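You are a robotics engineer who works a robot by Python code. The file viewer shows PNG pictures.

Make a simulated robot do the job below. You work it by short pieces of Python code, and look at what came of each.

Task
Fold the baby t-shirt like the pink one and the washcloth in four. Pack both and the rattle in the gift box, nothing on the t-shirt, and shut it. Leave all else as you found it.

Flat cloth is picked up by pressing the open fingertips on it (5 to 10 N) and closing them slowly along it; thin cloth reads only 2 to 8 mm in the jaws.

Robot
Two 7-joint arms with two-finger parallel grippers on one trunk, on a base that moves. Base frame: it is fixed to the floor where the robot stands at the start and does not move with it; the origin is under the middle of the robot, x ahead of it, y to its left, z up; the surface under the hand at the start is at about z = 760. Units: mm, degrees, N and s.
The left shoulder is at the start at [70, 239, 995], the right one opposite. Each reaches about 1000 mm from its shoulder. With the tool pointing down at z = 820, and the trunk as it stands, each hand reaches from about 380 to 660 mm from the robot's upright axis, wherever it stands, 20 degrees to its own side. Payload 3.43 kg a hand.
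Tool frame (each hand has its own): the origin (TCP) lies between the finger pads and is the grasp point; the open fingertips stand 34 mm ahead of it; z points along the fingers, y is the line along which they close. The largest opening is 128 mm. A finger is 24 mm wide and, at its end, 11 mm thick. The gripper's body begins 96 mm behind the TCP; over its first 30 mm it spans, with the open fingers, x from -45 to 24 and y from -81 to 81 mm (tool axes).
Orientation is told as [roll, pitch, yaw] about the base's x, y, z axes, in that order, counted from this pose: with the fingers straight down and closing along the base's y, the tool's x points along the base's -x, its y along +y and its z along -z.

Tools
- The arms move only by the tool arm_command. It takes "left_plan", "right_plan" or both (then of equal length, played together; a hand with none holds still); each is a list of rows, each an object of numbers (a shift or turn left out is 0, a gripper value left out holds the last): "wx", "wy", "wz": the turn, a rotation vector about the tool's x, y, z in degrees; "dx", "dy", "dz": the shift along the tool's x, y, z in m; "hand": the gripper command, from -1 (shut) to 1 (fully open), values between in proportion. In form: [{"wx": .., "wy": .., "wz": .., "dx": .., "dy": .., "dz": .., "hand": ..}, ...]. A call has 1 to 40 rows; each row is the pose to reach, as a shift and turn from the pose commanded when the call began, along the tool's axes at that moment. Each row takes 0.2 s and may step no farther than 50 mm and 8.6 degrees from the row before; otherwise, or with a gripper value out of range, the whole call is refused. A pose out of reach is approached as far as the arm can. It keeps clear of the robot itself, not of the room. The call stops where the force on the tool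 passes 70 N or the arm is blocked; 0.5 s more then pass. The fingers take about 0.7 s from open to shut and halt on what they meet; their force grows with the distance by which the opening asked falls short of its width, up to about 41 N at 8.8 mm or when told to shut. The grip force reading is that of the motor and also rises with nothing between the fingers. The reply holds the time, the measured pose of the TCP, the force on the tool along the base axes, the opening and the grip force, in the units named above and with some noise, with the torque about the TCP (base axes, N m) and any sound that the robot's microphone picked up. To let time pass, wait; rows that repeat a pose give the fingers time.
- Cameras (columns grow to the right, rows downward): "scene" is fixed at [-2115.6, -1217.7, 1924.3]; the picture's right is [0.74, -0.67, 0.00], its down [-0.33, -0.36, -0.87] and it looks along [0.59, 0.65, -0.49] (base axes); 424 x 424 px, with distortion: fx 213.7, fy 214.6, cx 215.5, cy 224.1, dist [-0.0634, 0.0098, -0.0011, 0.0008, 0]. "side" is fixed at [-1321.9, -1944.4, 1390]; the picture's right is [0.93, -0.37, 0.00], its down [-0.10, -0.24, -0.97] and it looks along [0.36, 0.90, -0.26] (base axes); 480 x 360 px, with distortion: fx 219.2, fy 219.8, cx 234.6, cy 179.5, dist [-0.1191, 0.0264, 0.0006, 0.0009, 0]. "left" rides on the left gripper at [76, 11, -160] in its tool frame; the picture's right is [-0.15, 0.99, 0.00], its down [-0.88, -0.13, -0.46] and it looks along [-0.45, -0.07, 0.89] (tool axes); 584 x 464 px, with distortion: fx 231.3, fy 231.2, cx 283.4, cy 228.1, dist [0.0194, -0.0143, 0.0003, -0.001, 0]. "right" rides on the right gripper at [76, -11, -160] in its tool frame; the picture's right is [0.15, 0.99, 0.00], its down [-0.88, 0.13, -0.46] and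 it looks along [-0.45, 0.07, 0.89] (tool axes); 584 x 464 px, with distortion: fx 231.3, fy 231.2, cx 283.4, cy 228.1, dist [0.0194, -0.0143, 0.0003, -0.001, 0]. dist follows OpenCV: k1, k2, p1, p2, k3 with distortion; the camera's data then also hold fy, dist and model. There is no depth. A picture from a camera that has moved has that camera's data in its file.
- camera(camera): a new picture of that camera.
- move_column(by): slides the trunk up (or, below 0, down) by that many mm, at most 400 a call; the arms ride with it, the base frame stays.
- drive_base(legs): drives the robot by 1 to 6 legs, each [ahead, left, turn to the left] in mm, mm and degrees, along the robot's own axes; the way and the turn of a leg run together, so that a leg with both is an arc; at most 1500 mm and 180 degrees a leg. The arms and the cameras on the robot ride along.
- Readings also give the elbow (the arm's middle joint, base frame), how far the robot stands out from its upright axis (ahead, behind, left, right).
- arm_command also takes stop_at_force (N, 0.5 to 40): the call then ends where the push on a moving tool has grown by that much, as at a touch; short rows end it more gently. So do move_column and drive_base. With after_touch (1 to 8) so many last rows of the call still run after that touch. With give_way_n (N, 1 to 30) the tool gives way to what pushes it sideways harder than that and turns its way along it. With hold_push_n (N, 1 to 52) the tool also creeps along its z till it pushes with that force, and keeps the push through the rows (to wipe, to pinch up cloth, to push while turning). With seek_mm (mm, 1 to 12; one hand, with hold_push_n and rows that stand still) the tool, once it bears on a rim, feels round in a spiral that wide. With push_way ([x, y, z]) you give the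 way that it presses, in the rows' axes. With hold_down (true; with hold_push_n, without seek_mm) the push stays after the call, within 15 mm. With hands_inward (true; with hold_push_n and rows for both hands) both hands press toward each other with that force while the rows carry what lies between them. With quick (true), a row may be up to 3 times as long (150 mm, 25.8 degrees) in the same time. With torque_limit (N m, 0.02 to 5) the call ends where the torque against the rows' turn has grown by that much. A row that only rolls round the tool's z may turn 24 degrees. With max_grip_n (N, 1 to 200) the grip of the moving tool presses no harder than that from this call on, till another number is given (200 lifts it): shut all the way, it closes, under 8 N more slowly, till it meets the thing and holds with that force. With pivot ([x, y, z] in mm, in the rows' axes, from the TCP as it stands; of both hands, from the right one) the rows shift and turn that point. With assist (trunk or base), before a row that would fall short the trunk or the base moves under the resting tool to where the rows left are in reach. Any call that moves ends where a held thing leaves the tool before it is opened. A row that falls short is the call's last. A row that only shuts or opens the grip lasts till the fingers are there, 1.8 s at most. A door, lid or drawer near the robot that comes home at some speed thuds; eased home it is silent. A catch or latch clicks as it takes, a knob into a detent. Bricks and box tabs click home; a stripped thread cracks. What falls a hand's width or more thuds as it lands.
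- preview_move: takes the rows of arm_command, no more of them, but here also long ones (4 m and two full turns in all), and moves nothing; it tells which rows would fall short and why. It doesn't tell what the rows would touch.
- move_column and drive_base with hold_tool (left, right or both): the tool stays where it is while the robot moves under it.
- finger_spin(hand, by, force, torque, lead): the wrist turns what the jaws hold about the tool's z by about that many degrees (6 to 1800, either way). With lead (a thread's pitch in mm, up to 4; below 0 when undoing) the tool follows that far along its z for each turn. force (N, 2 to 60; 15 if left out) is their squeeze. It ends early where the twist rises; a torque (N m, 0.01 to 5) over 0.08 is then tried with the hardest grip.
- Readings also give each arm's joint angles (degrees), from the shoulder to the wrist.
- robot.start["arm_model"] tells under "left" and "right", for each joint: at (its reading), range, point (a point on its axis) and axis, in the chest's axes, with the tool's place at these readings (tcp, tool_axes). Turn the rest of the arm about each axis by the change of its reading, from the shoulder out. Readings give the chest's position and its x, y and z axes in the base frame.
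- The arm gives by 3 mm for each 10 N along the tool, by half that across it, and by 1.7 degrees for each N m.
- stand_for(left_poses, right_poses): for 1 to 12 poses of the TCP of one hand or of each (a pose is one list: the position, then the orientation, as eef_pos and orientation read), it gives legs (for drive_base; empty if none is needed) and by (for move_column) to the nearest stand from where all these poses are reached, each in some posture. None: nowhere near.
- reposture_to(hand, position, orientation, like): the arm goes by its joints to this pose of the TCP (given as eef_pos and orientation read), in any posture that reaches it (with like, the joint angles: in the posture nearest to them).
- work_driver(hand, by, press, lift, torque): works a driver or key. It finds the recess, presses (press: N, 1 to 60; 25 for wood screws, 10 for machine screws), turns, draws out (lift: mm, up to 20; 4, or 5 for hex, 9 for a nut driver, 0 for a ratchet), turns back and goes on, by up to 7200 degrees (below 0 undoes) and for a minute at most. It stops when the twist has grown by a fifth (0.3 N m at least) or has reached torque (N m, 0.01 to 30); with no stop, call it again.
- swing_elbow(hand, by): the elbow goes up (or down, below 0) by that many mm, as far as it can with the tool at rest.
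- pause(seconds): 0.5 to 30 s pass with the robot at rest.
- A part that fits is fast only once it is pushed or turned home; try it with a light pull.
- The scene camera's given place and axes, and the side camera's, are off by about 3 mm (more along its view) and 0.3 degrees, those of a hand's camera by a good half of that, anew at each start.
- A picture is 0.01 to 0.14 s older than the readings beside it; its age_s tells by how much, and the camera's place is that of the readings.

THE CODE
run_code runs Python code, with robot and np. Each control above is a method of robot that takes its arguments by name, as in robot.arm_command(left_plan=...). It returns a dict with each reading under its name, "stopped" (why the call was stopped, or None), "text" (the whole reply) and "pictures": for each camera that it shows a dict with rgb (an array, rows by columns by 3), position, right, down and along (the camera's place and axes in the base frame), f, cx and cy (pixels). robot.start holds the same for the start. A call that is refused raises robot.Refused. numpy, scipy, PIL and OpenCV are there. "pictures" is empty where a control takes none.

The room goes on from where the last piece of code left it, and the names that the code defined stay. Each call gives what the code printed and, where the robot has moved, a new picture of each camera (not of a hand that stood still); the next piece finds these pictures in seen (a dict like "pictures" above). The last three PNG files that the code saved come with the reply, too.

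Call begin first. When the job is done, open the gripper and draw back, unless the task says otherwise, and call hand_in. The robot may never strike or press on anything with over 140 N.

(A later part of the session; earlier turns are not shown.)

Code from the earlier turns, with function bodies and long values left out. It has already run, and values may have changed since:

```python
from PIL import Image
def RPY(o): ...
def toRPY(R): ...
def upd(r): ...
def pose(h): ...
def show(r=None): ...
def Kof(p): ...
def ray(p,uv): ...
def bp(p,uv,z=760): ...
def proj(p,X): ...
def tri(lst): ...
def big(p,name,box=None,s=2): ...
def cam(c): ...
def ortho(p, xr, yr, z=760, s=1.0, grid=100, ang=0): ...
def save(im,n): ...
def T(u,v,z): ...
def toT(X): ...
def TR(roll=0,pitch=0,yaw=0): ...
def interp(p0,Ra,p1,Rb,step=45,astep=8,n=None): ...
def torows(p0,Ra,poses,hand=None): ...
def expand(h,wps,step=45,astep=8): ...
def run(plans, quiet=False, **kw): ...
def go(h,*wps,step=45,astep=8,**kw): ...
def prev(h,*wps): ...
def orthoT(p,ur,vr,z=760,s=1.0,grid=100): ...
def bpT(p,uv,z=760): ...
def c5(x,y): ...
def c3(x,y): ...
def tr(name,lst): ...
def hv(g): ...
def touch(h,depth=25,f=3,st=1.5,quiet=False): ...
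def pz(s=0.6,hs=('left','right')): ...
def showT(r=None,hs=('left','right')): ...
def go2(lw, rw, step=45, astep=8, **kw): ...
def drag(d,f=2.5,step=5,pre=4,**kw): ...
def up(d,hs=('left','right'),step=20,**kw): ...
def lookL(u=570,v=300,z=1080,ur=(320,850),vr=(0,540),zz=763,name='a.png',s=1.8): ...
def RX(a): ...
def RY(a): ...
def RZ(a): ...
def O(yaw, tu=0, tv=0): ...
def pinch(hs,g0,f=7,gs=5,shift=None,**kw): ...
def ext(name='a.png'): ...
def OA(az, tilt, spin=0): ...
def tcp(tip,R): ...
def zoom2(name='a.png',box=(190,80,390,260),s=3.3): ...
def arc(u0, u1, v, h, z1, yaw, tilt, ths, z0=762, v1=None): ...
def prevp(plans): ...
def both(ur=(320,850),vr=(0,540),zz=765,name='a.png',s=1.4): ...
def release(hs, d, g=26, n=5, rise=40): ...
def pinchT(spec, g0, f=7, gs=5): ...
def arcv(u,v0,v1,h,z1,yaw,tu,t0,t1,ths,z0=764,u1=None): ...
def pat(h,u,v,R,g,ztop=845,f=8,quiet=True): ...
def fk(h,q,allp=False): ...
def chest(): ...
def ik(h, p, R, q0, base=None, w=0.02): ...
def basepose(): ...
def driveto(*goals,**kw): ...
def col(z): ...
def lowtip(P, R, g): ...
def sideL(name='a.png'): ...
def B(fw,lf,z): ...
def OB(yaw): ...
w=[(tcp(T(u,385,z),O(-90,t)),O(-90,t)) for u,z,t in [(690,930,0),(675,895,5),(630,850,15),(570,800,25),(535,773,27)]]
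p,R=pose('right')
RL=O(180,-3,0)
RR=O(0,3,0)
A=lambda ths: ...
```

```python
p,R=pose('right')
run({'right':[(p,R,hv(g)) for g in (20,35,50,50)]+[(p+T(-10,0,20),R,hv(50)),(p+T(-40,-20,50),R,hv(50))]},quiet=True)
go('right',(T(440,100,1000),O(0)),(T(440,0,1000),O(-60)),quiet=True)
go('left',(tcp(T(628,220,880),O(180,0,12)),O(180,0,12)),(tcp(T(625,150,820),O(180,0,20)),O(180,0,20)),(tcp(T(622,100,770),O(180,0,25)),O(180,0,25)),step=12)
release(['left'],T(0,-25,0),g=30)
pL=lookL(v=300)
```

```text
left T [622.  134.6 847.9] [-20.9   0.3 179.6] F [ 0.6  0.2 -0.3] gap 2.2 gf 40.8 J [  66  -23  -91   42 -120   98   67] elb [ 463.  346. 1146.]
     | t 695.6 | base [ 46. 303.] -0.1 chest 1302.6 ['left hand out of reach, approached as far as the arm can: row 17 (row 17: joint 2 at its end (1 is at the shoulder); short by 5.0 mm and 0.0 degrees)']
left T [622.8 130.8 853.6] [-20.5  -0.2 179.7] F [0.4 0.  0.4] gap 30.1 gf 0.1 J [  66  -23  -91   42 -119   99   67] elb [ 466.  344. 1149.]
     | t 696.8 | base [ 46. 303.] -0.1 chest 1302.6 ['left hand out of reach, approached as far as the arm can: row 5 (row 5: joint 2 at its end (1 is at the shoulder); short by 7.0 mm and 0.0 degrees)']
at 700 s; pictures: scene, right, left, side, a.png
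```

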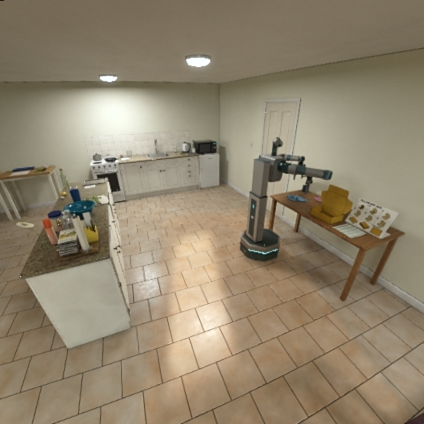

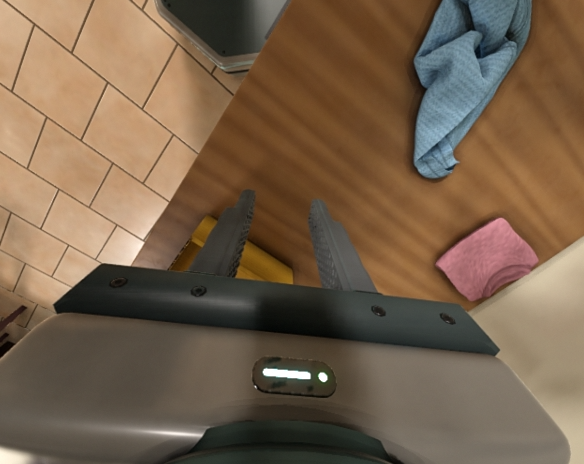

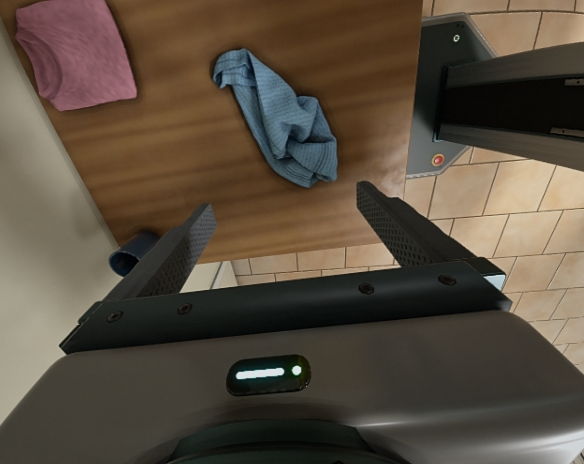

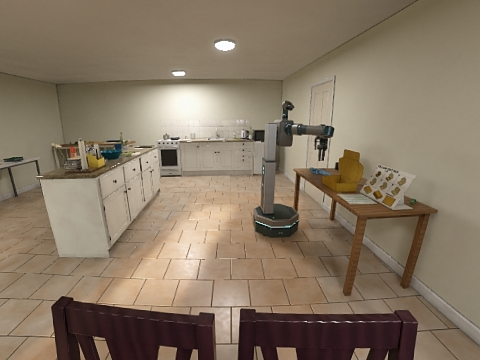

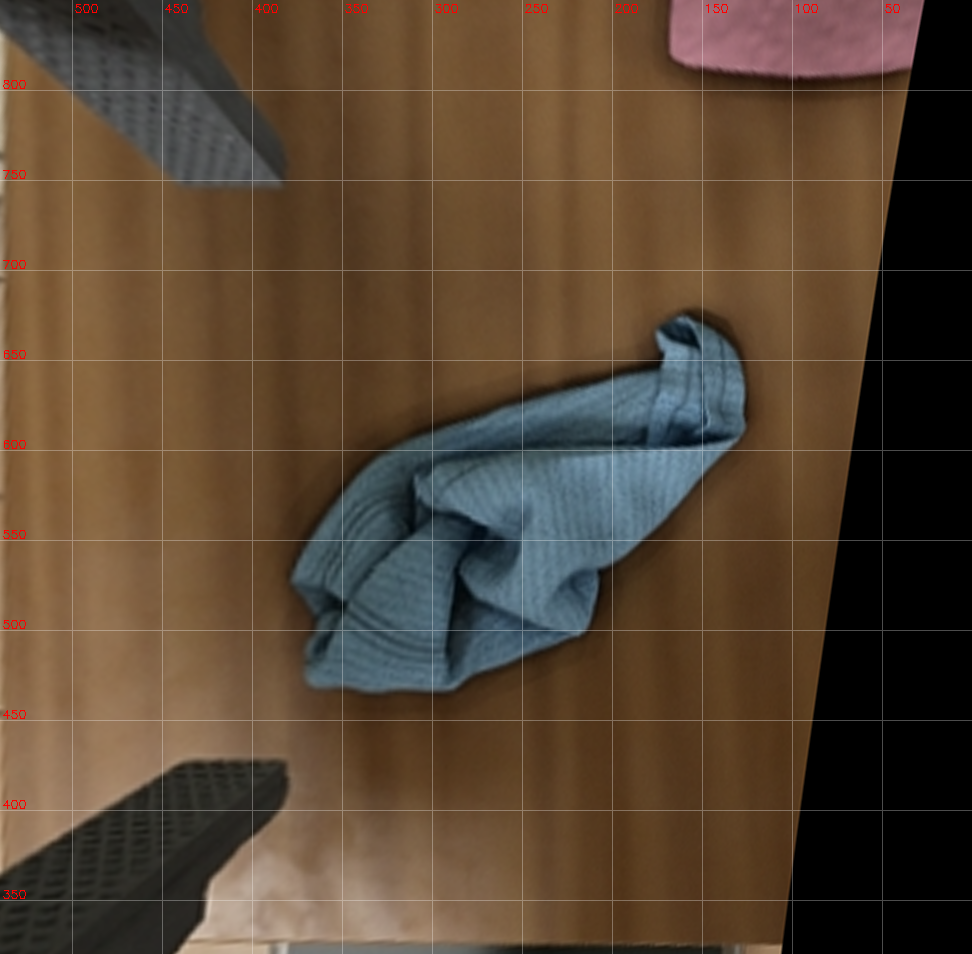

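```python
pL=lookL(u=545,v=365,z=880,zz=780,ur=(440,690),vr=(170,420),s=4)
go('left',(T(560,480,950),O(180)),(T(540,400,860),O(262,0,-35)),quiet=True)
p=cam('left')
Image.fromarray(p['rgb'][40:280,130:450]).rotate(180).resize((1280,960),Image.LANCZOS).save('b.png')
```

```text
at 707 s; pictures: scene, left, side, a.png, b.png
```

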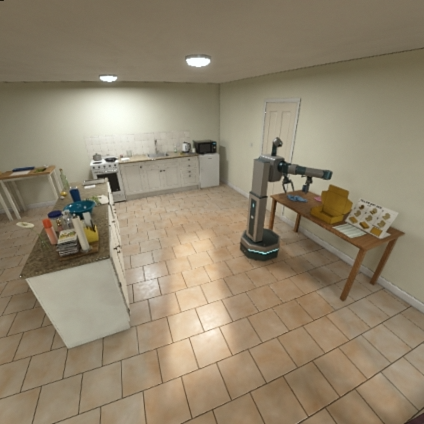

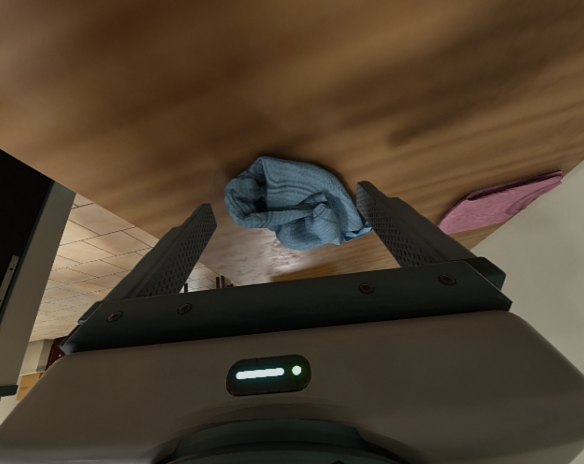

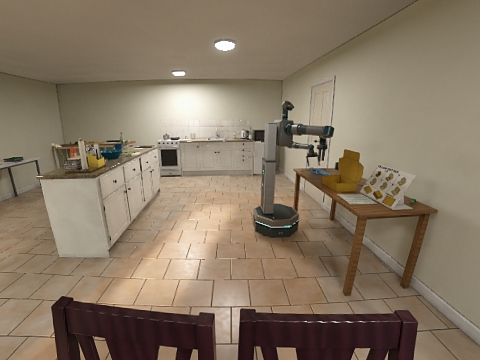

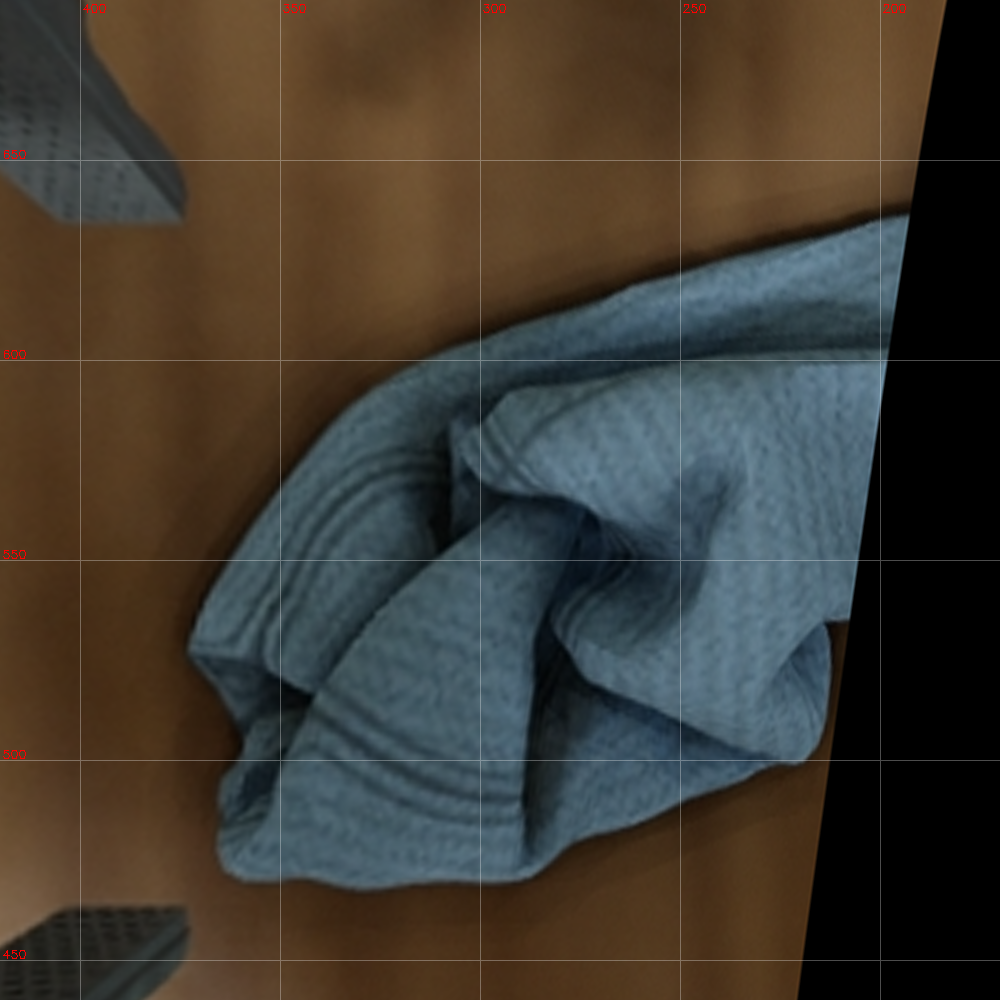

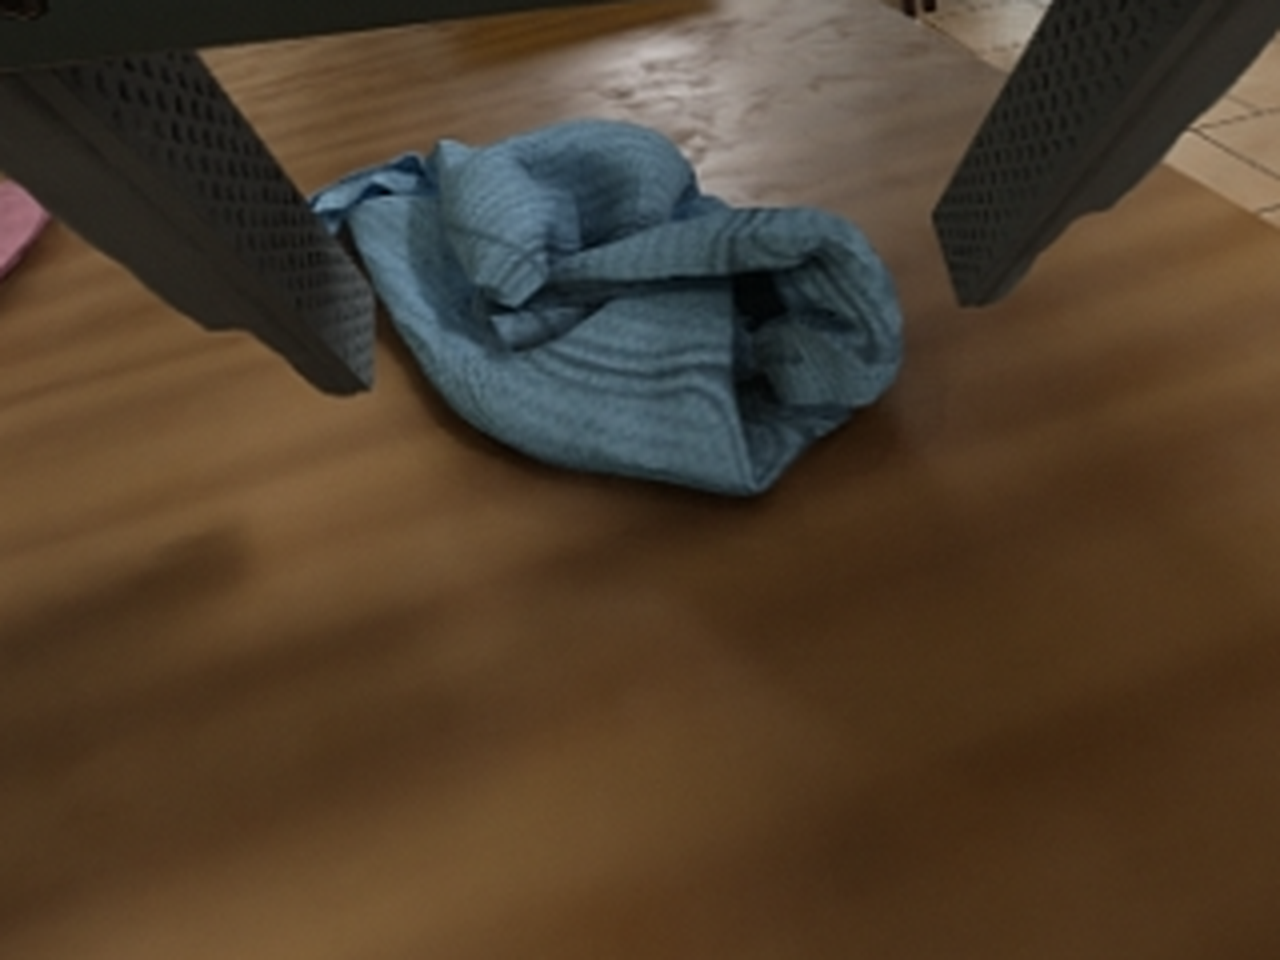

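```python
def o2px(p,x,y,ur,vr,z,s): return proj(p,T(ur[1]-y/s,vr[1]-x/s,z))[0]
def r2px(x,y,box,s): return np.array([box[2]-1-((x+.5)/s-.5),box[3]-1-((y+.5)/s-.5)])
bx=(130,40,450,280)
tr('near shoulder',[(pL,o2px(pL,305,715,(440,690),(170,420),780,4)),(p,r2px(728,262,bx,4))])
tr('far shoulder',[(pL,o2px(pL,265,668,(440,690),(170,420),780,4)),(p,r2px(730,365,bx,4))])
tr('far fold corner',[(pL,o2px(pL,192,648,(440,690),(170,420),780,4)),(p,r2px(757,490,bx,4))])
tr('hem corner',[(pL,o2px(pL,470,440,(440,690),(170,420),780,4)),(p,r2px(510,300,bx,4))])
```

```text
near shoulder [514.5 338.3 805.5] [array([-1., -0.]), array([-0.9,  0.2])]
far shoulder [522.9 353.3 782.2] [array([0.2, 0. ]), array([ 0.2, -0.1])]
far fold corner [526.7 378.5 760. ] [array([0.6, 0. ]), array([ 0.7, -0.2])]
hem corner [578.5 302.1 789.2] [array([-0.2,  0. ]), array([-0.1, -0. ])]
at 707 s; pictures: none, as the robot has not moved
```

```python
go('left',(T(560,520,850),O(255,0,-45)),quiet=True)
go('right',(T(490,200,950),O(-20),hv(48)),(T(502,336,880),O(0)),quiet=True)
go('right',(T(502,336,820),O(0)),step=10)
def viewL(X,half=(60,45),s=8,name='a.png'):
    p=cam('left');c=proj(p,X)[0].round().astype(int)
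    x0,y0=max(0,c[0]-half[0]),max(0,c[1]-half[1])
    im=p['rgb'][y0:c[1]+half[1],x0:c[0]+half[0]]
    Image.fromarray(im).rotate(180).resize((im.shape[1]*s,im.shape[0]*s),Image.LANCZOS).save(name);return p
viewL(T(510,340,790),(80,55),6)
big(cam('right'),'b.png',(190,110,380,270),5)
```

```text
right T [503.  336.4 819. ] [-0.1 -0.3  0.1] F [ 0.2  0.9 -0.8] gap 47.7 gf 0.1 J [  75   10 -112  104 -112   71  -80] elb [ 525.   21. 1180.]
     | t 714.5 | base [ 46. 303.] -0.1 chest 1299.2
at 715 s; pictures: scene, right, left, side, a.png, b.png
```

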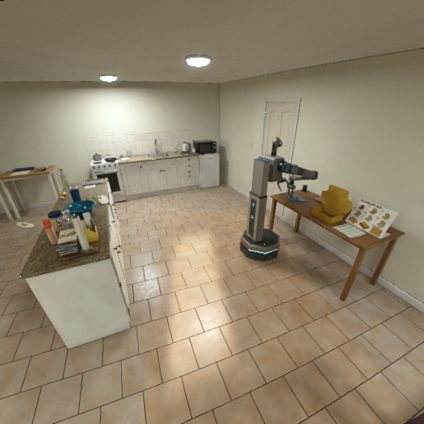

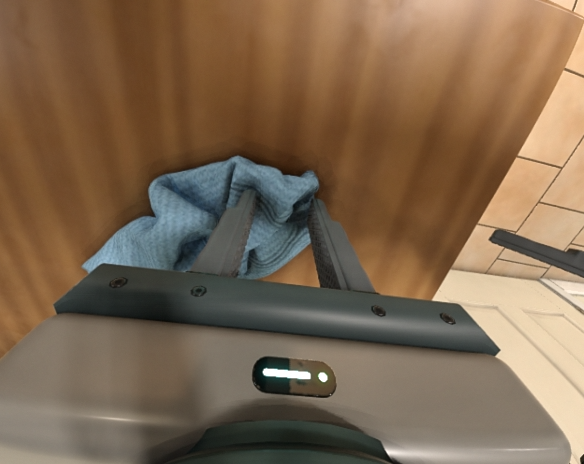

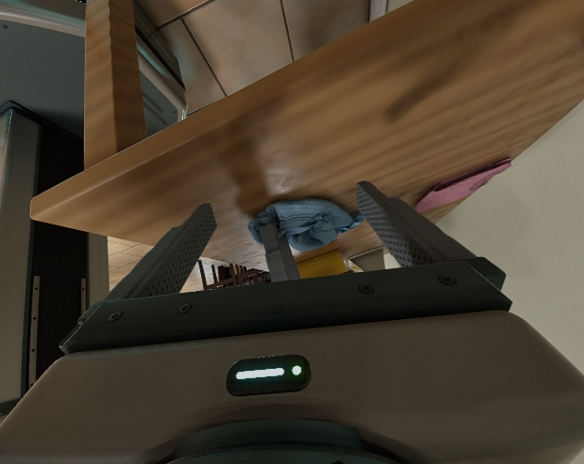

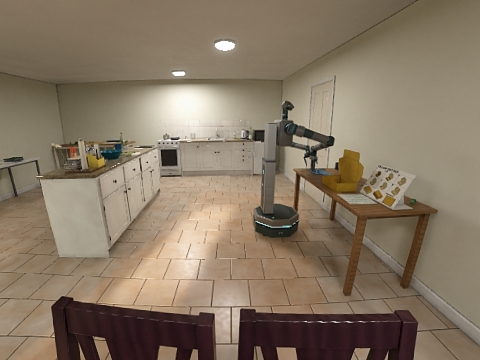

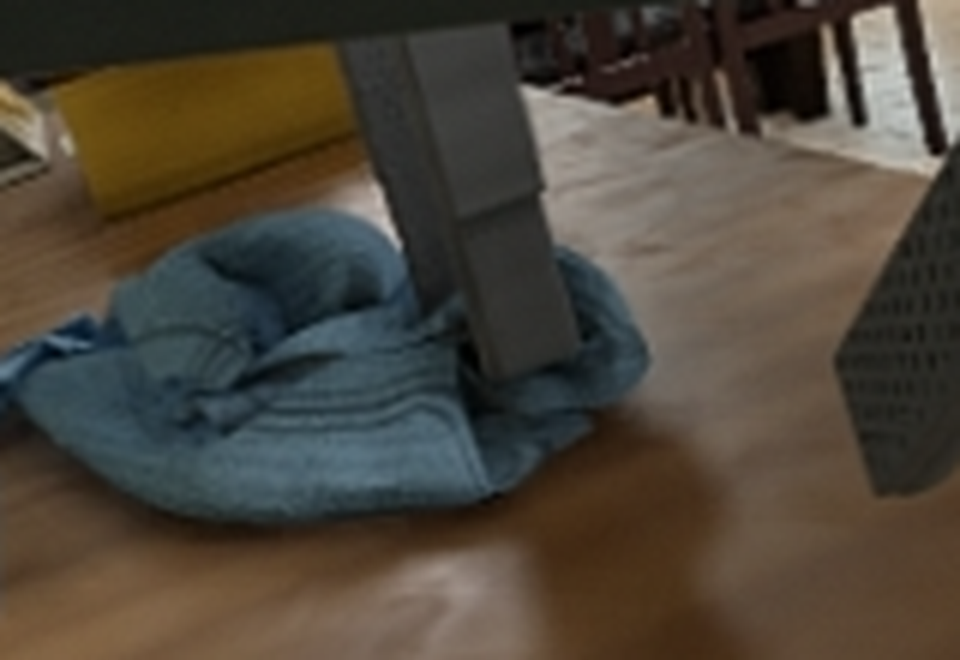

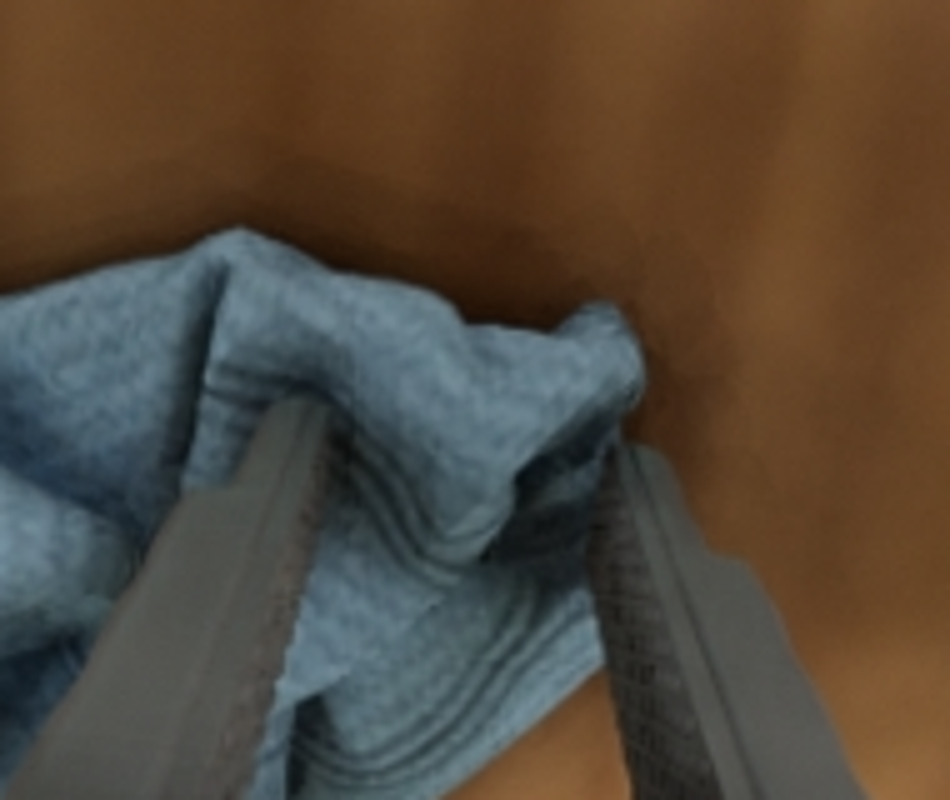

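```python
p,R=pose('right')
run({'right':[(p+T(0,-(48-g)*0.4,-2),R,hv(g)) for g in (42,36,30,24,18,12,6)]+[(p+T(0,-19,-2),R,-1)]*5})
go('right',(T(485,325,880),None,-1),step=10)
viewL(T(510,330,810),(90,65),6)
```

```text
right T [502.9 316.6 818.5] [-0.2 -0.2  0.1] F [0.2 0.3 1.2] gap 4.6 gf 41.2 J [  76   12 -112  105 -112   70  -80] elb [ 526.    1. 1180.]
     | t 717.0 | base [ 46. 303.] -0.1 chest 1299.2 
right T [485.1 324.3 878.5] [-0.2 -0.2  0.1] F [ 0.4  0.8 -0.3] gap 4.6 gf 40.6 J [  80   12 -109  112 -108   75  -76] elb [ 531.    3. 1218.]
     | t 718.9 | base [ 46. 303.] -0.1 chest 1299.2
at 719 s; pictures: scene, right, side, a.png
```

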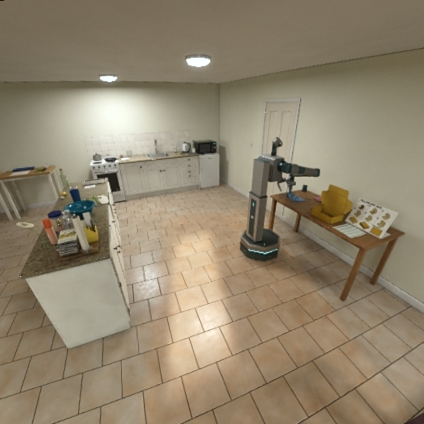

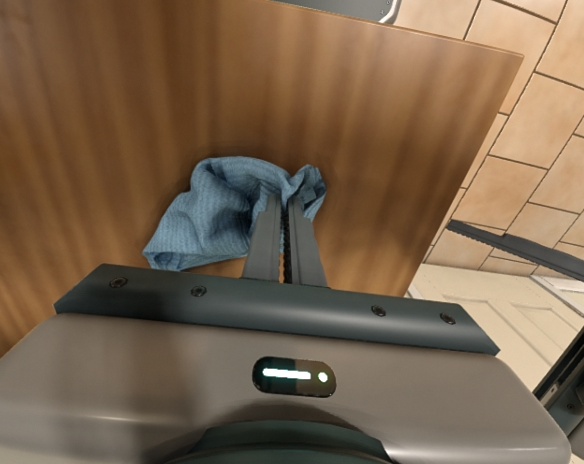

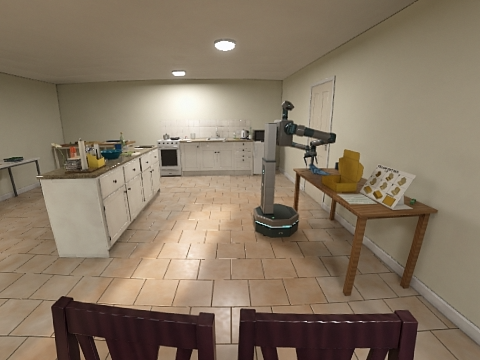

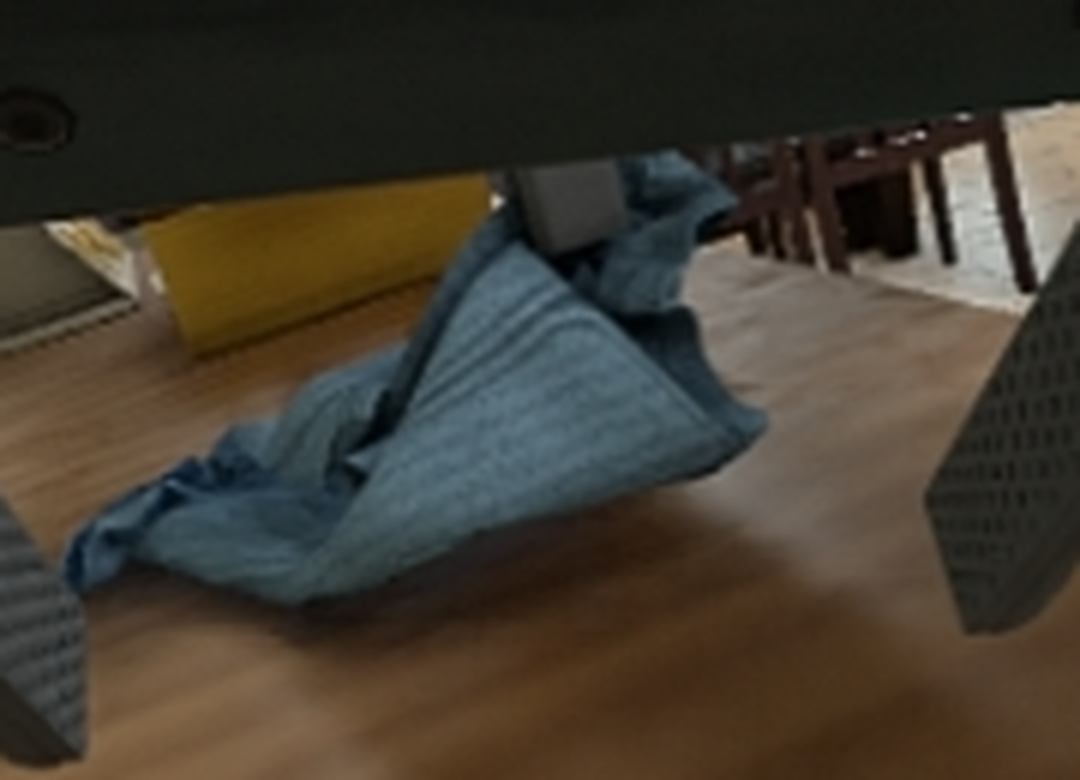

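```python
go('left',(T(600,640,1000),O(255,0,-50)),quiet=True)
go('right',(T(540,250,1000),None,-1),(T(560,200,1150),None,-1),step=30)
p,R=pose('right')
run({'right':[(p+[0,0,d],R) for d in (-25,10,-25,10,-25,0,0,0)]})
viewL(T(560,200,950),(110,110),4)
ext('b.png')
```

```text
right T [ 560.1  199.8 1149.7] [-0.1 -0.1  0.1] F [ 0.7  0.3 -0.3] gap 4.6 gf 40.9 J [105  31 -95 115 -77  87 -97] elb [ 482. -131. 1394.]
     | t 724.3 | base [ 46. 303.] -0.1 chest 1298.4 
right T [ 559.9  201.3 1151.4] [-0.1 -0.2  0.1] F [-0.1  0.3  0.6] gap 4.6 gf 40.5 J [105  31 -94 116 -78  88 -96] elb [ 487. -132. 1396.]
     | t 726.0 | base [ 46. 303.] -0.1 chest 1300.5
at 726 s; pictures: scene, right, left, side, a.png, b.png
```

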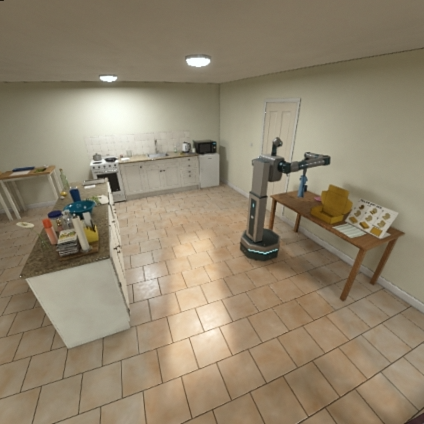

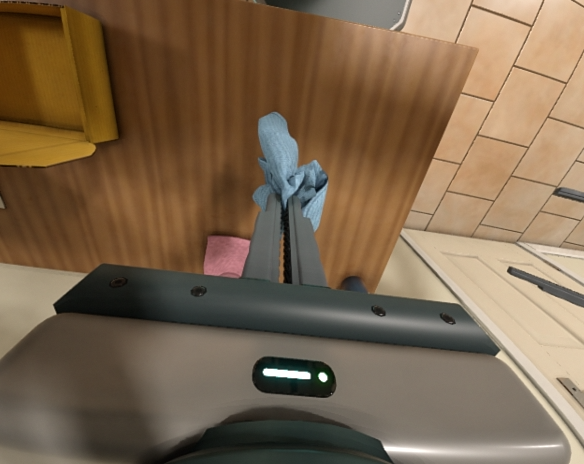

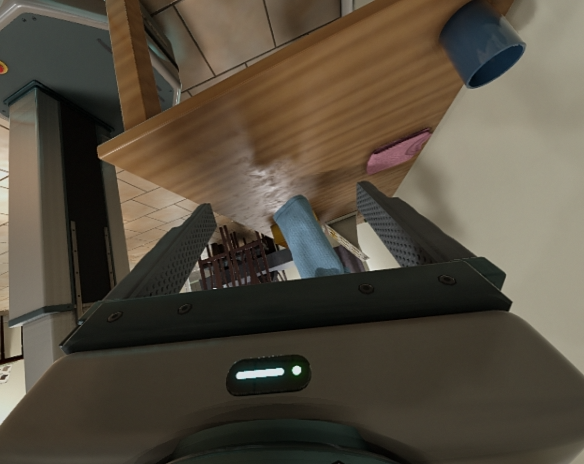

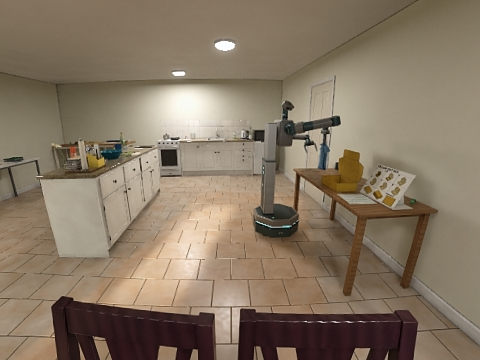

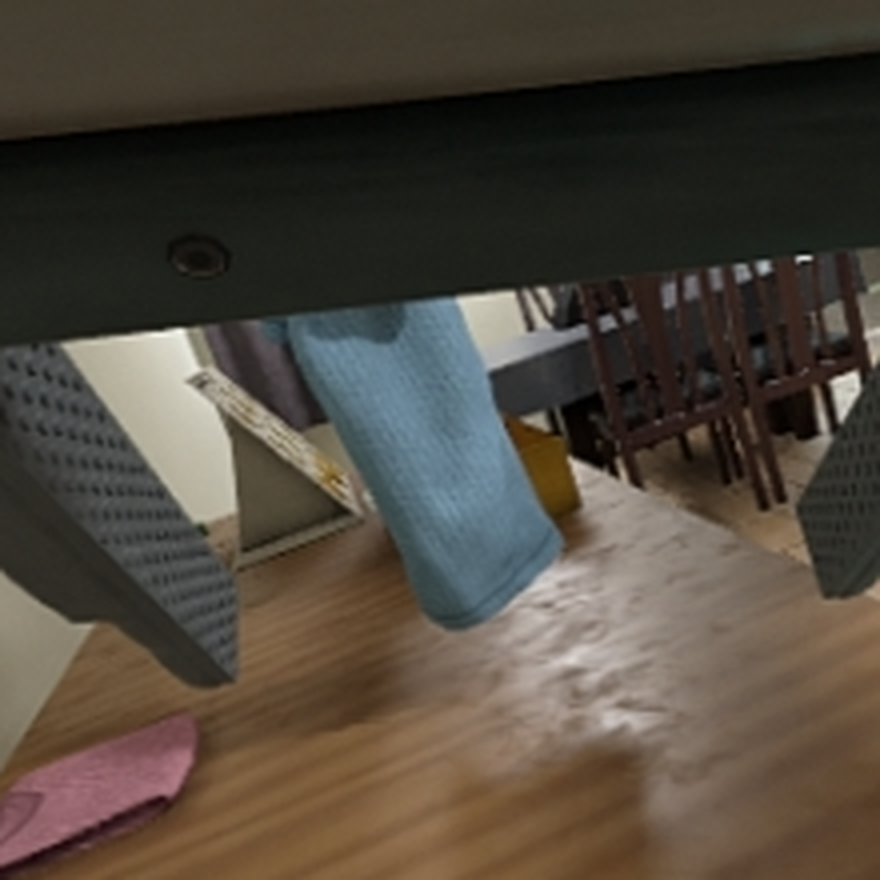

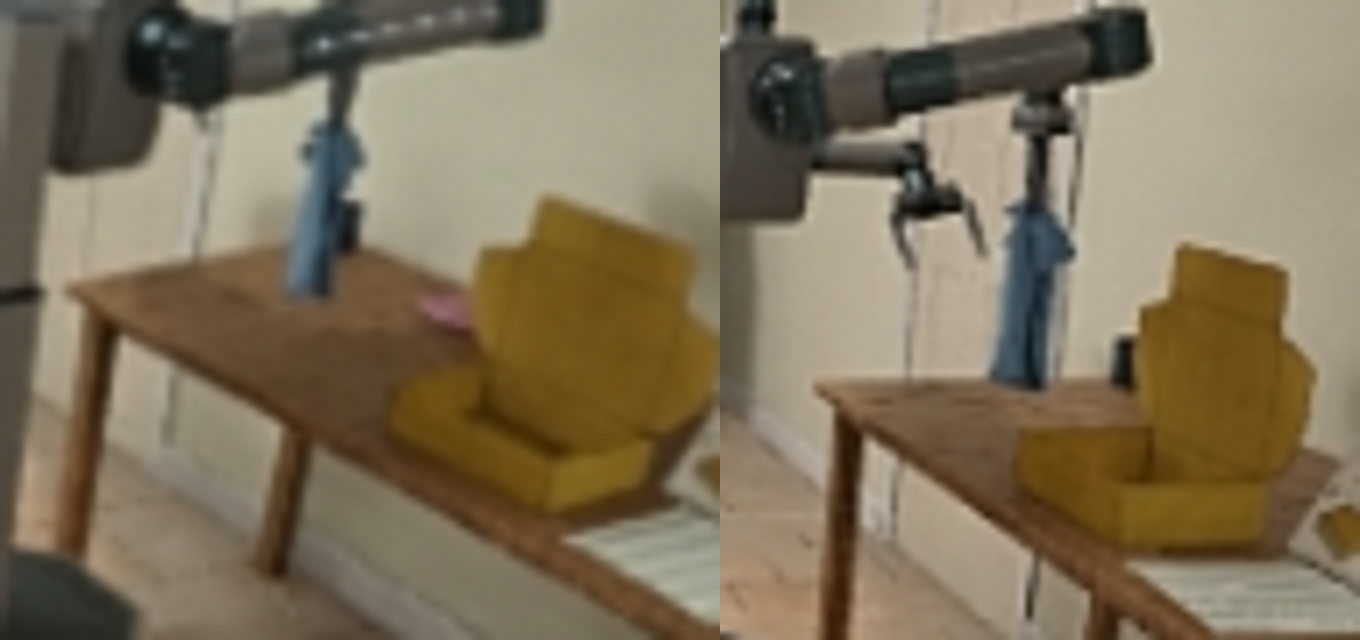

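```python
go('left',(T(620,640,1100),O(180)),quiet=True)
go('right',(T(560,50,1140),O(0)),quiet=True)
path=[(70,1105,0),(120,1060,-5),(220,965,-10),(320,875,-15),(385,825,-20)]
go('right',*[(T(560,v,z),O(0,0,t)) for v,z,t in path],step=15)
release(['right'],T(0,15,0),g=45)
go('right',(T(520,330,950),O(0)),(T(480,60,1000),O(-90)),quiet=True)
pL=lookL(u=560,v=370,z=1000,zz=775,ur=(400,720),vr=(80,480),s=3)
```

```text
right T [559.8 384.5 827.9] [-19.8   0.1  -0.3] F [0.5 0.5 0.1] gap 4.3 gf 41.0 J [  76   -8 -112   76 -100   87  -91] elb [ 521.  155. 1186.]
     | t 739.7 | base [ 46. 303.] -0.1 chest 1299.3 
right T [560.9 401.9 874.1] [-19.7   0.1  -0.3] F [-0.   0.1 -0.5] gap 45.3 gf 0.0 J [  80   -9 -109   78  -97   90  -90] elb [ 525.  163. 1213.]
     | t 742.3 | base [ 46. 303.] -0.1 chest 1299.3
at 750 s; pictures: scene, right, left, side, a.png
```

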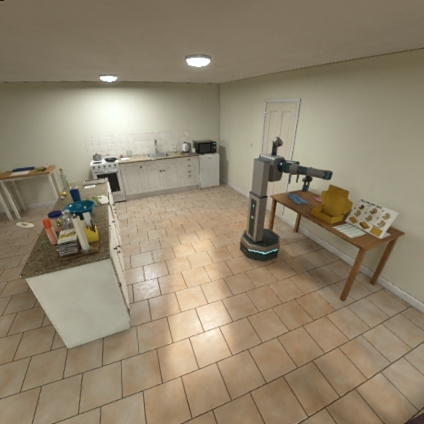

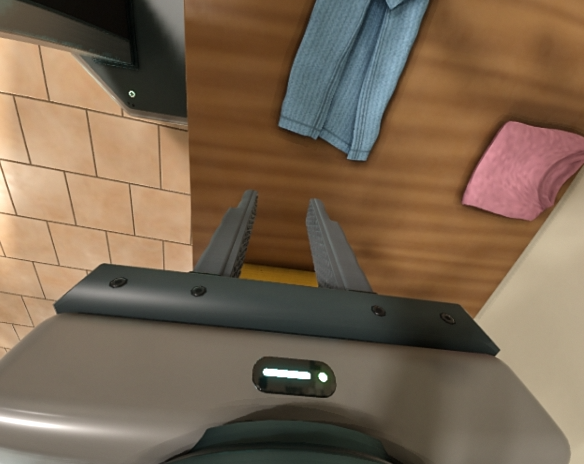

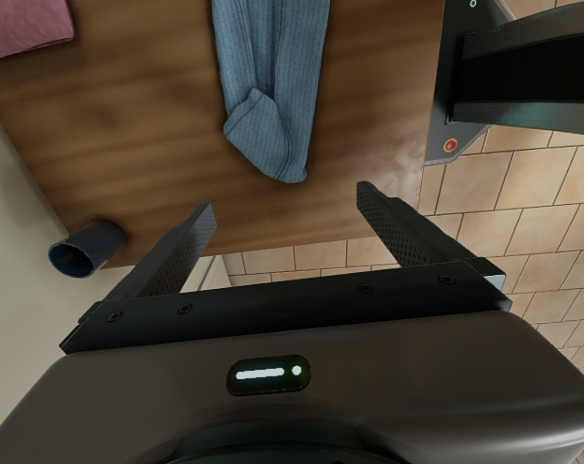

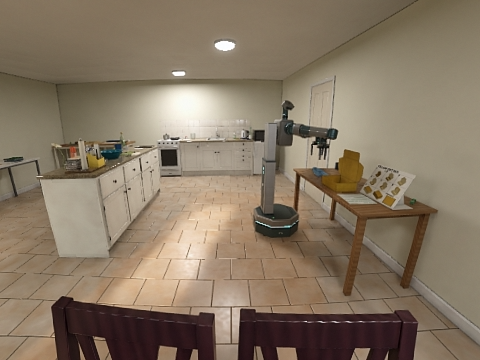

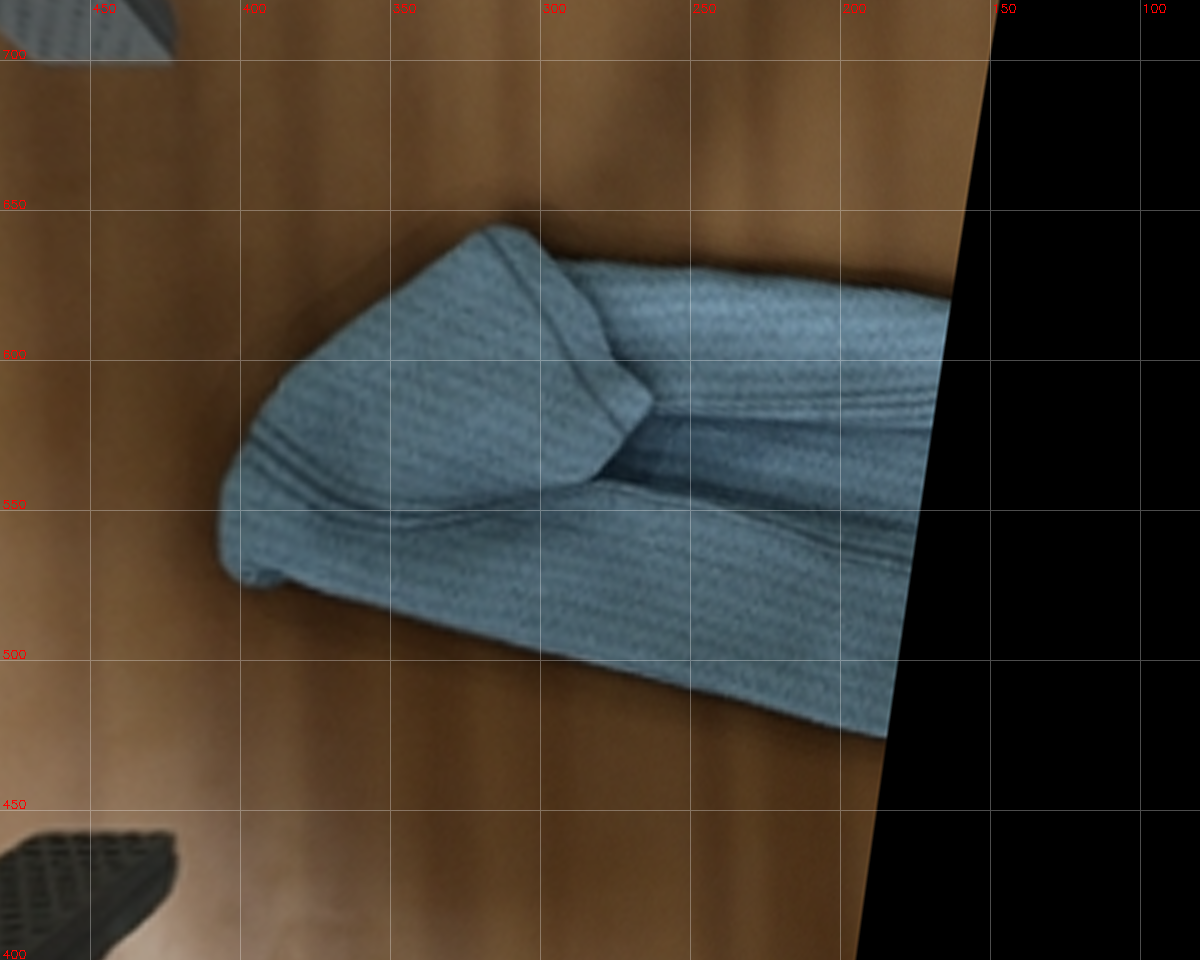

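```python
go('left',(T(640,360,930),O(150)),(T(640,320,850),O(180,-25)),quiet=False)
p=cam('left')
Image.fromarray(p['rgb'][60:280,130:450]).rotate(180).resize((1280,880),Image.LANCZOS).save('b.png')
```

```text
left T [640.3 319.1 850.3] [  0.4 -25.2 179.8] F [ 0.4 -0.3  0.6] gap 127.9 gf 0.1 J [ 63   7 -77  59 -98  99  51] elb [ 502.  559. 1116.]
     | t 753.0 | base [ 46. 303.] -0.1 chest 1303.5
at 753 s; pictures: scene, left, side, b.png
```

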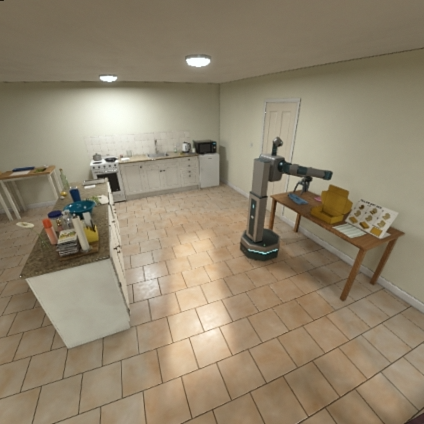

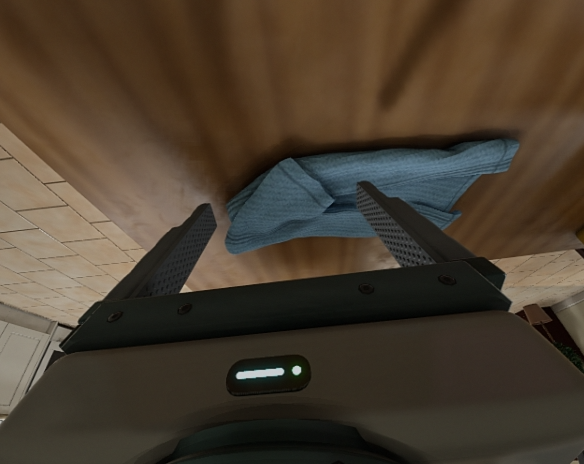

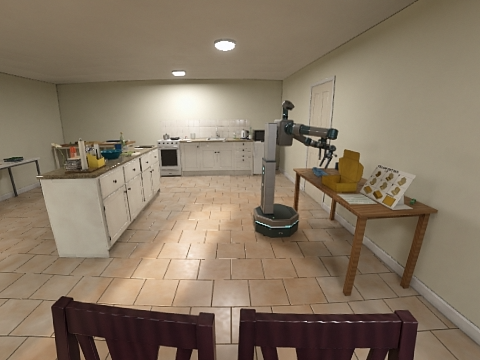

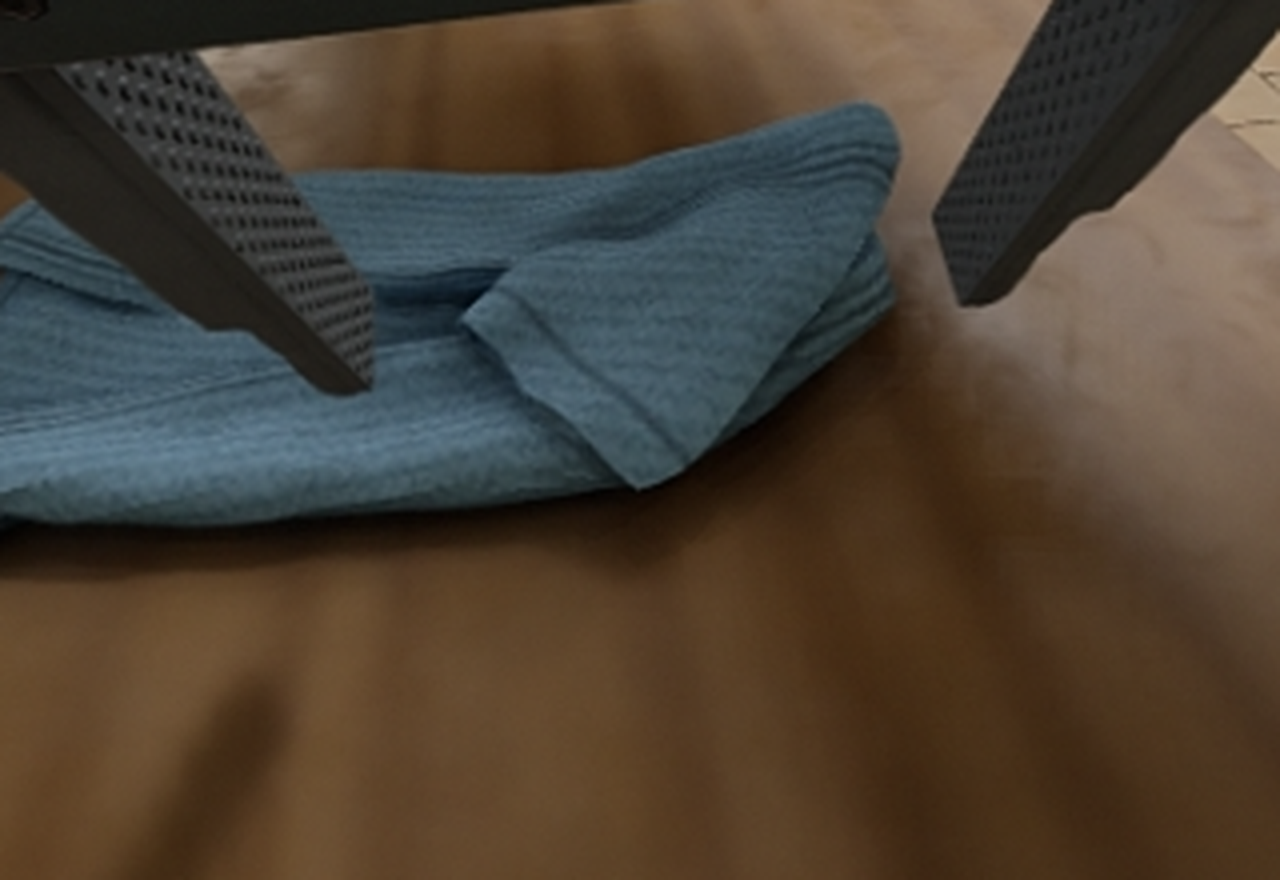

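```python
bx=(130,60,450,280)
X=tr('tip',[(pL,o2px(pL,500,226,(400,720),(80,480),775,3)),(p,r2px(655,486,bx,4))])
tr('cuff low',[(pL,o2px(pL,653,400,(400,720),(80,480),775,3)),(p,r2px(462,318,bx,4))])
tr('shoulder',[(pL,o2px(pL,250,438,(400,720),(80,480),775,3)),(p,r2px(893,170,bx,4))])
```

```text
tip [644.6 312.2 775.4] [array([-0.2, -0.8]), array([-1.2,  0.3])]
cuff low [585.7 263.9 782.7] [array([0.2, 0.8]), array([ 0.9, -0.1])]
shoulder [572.3 390.1 803.2] [array([-0. ,  0.6]), array([ 0.8, -0.2])]
at 753 s; pictures: none, as the robot has not moved
```

```python
go('left',(T(660,520,950),O(180)),(T(620,600,900),O(255,0,-35)),quiet=True)
go('right',(T(644,312,880),O(-90),hv(30)),quiet=True)
go('right',(T(644,312,802),O(-90)),step=12)
p,R=pose('right')
run({'right':[(p+T(-(30-g)*0.45,0,0),R,hv(g)) for g in (25,20,15,10,5)]+[(p+T(-13.5,0,0),R,-1)]*5})
go('right',(T(615,315,850),None,-1),step=10)
viewL(T(590,330,800),(90,65),6)
```

```text
right T [645.7 311.7 804.1] [ -0.1   0.2 -90.2] F [ 0.7 -0.3  1.3] gap 30.4 gf 0.0 J [  69   10 -100   78 -108   73  -18] elb [ 511.   13. 1147.]
     | t 761.7 | base [ 46. 303.] -0.1 chest 1301.2 
right T [631.8 314.2 802.4] [ -0.1   0.  -90.2] F [0.4 0.3 1.6] gap 0.8 gf 40.7 J [  69   11 -100   81 -109   74  -16] elb [ 513.   11. 1147.]
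     | t 763.8 | base [ 46. 303.] -0.1 chest 1301.2 
right T [612.3 312.4 850.4] [ -0.1   0.  -90.2] F [-0.9 -0.3 -0.9] gap 0.8 gf 41.3 J [  72   13  -99   89 -107   78  -11] elb [ 515.   -2. 1171.]
     | t 765.5 | base [ 46. 303.] -0.1 chest 1301.2
at 766 s; pictures: scene, right, left, side, a.png
```

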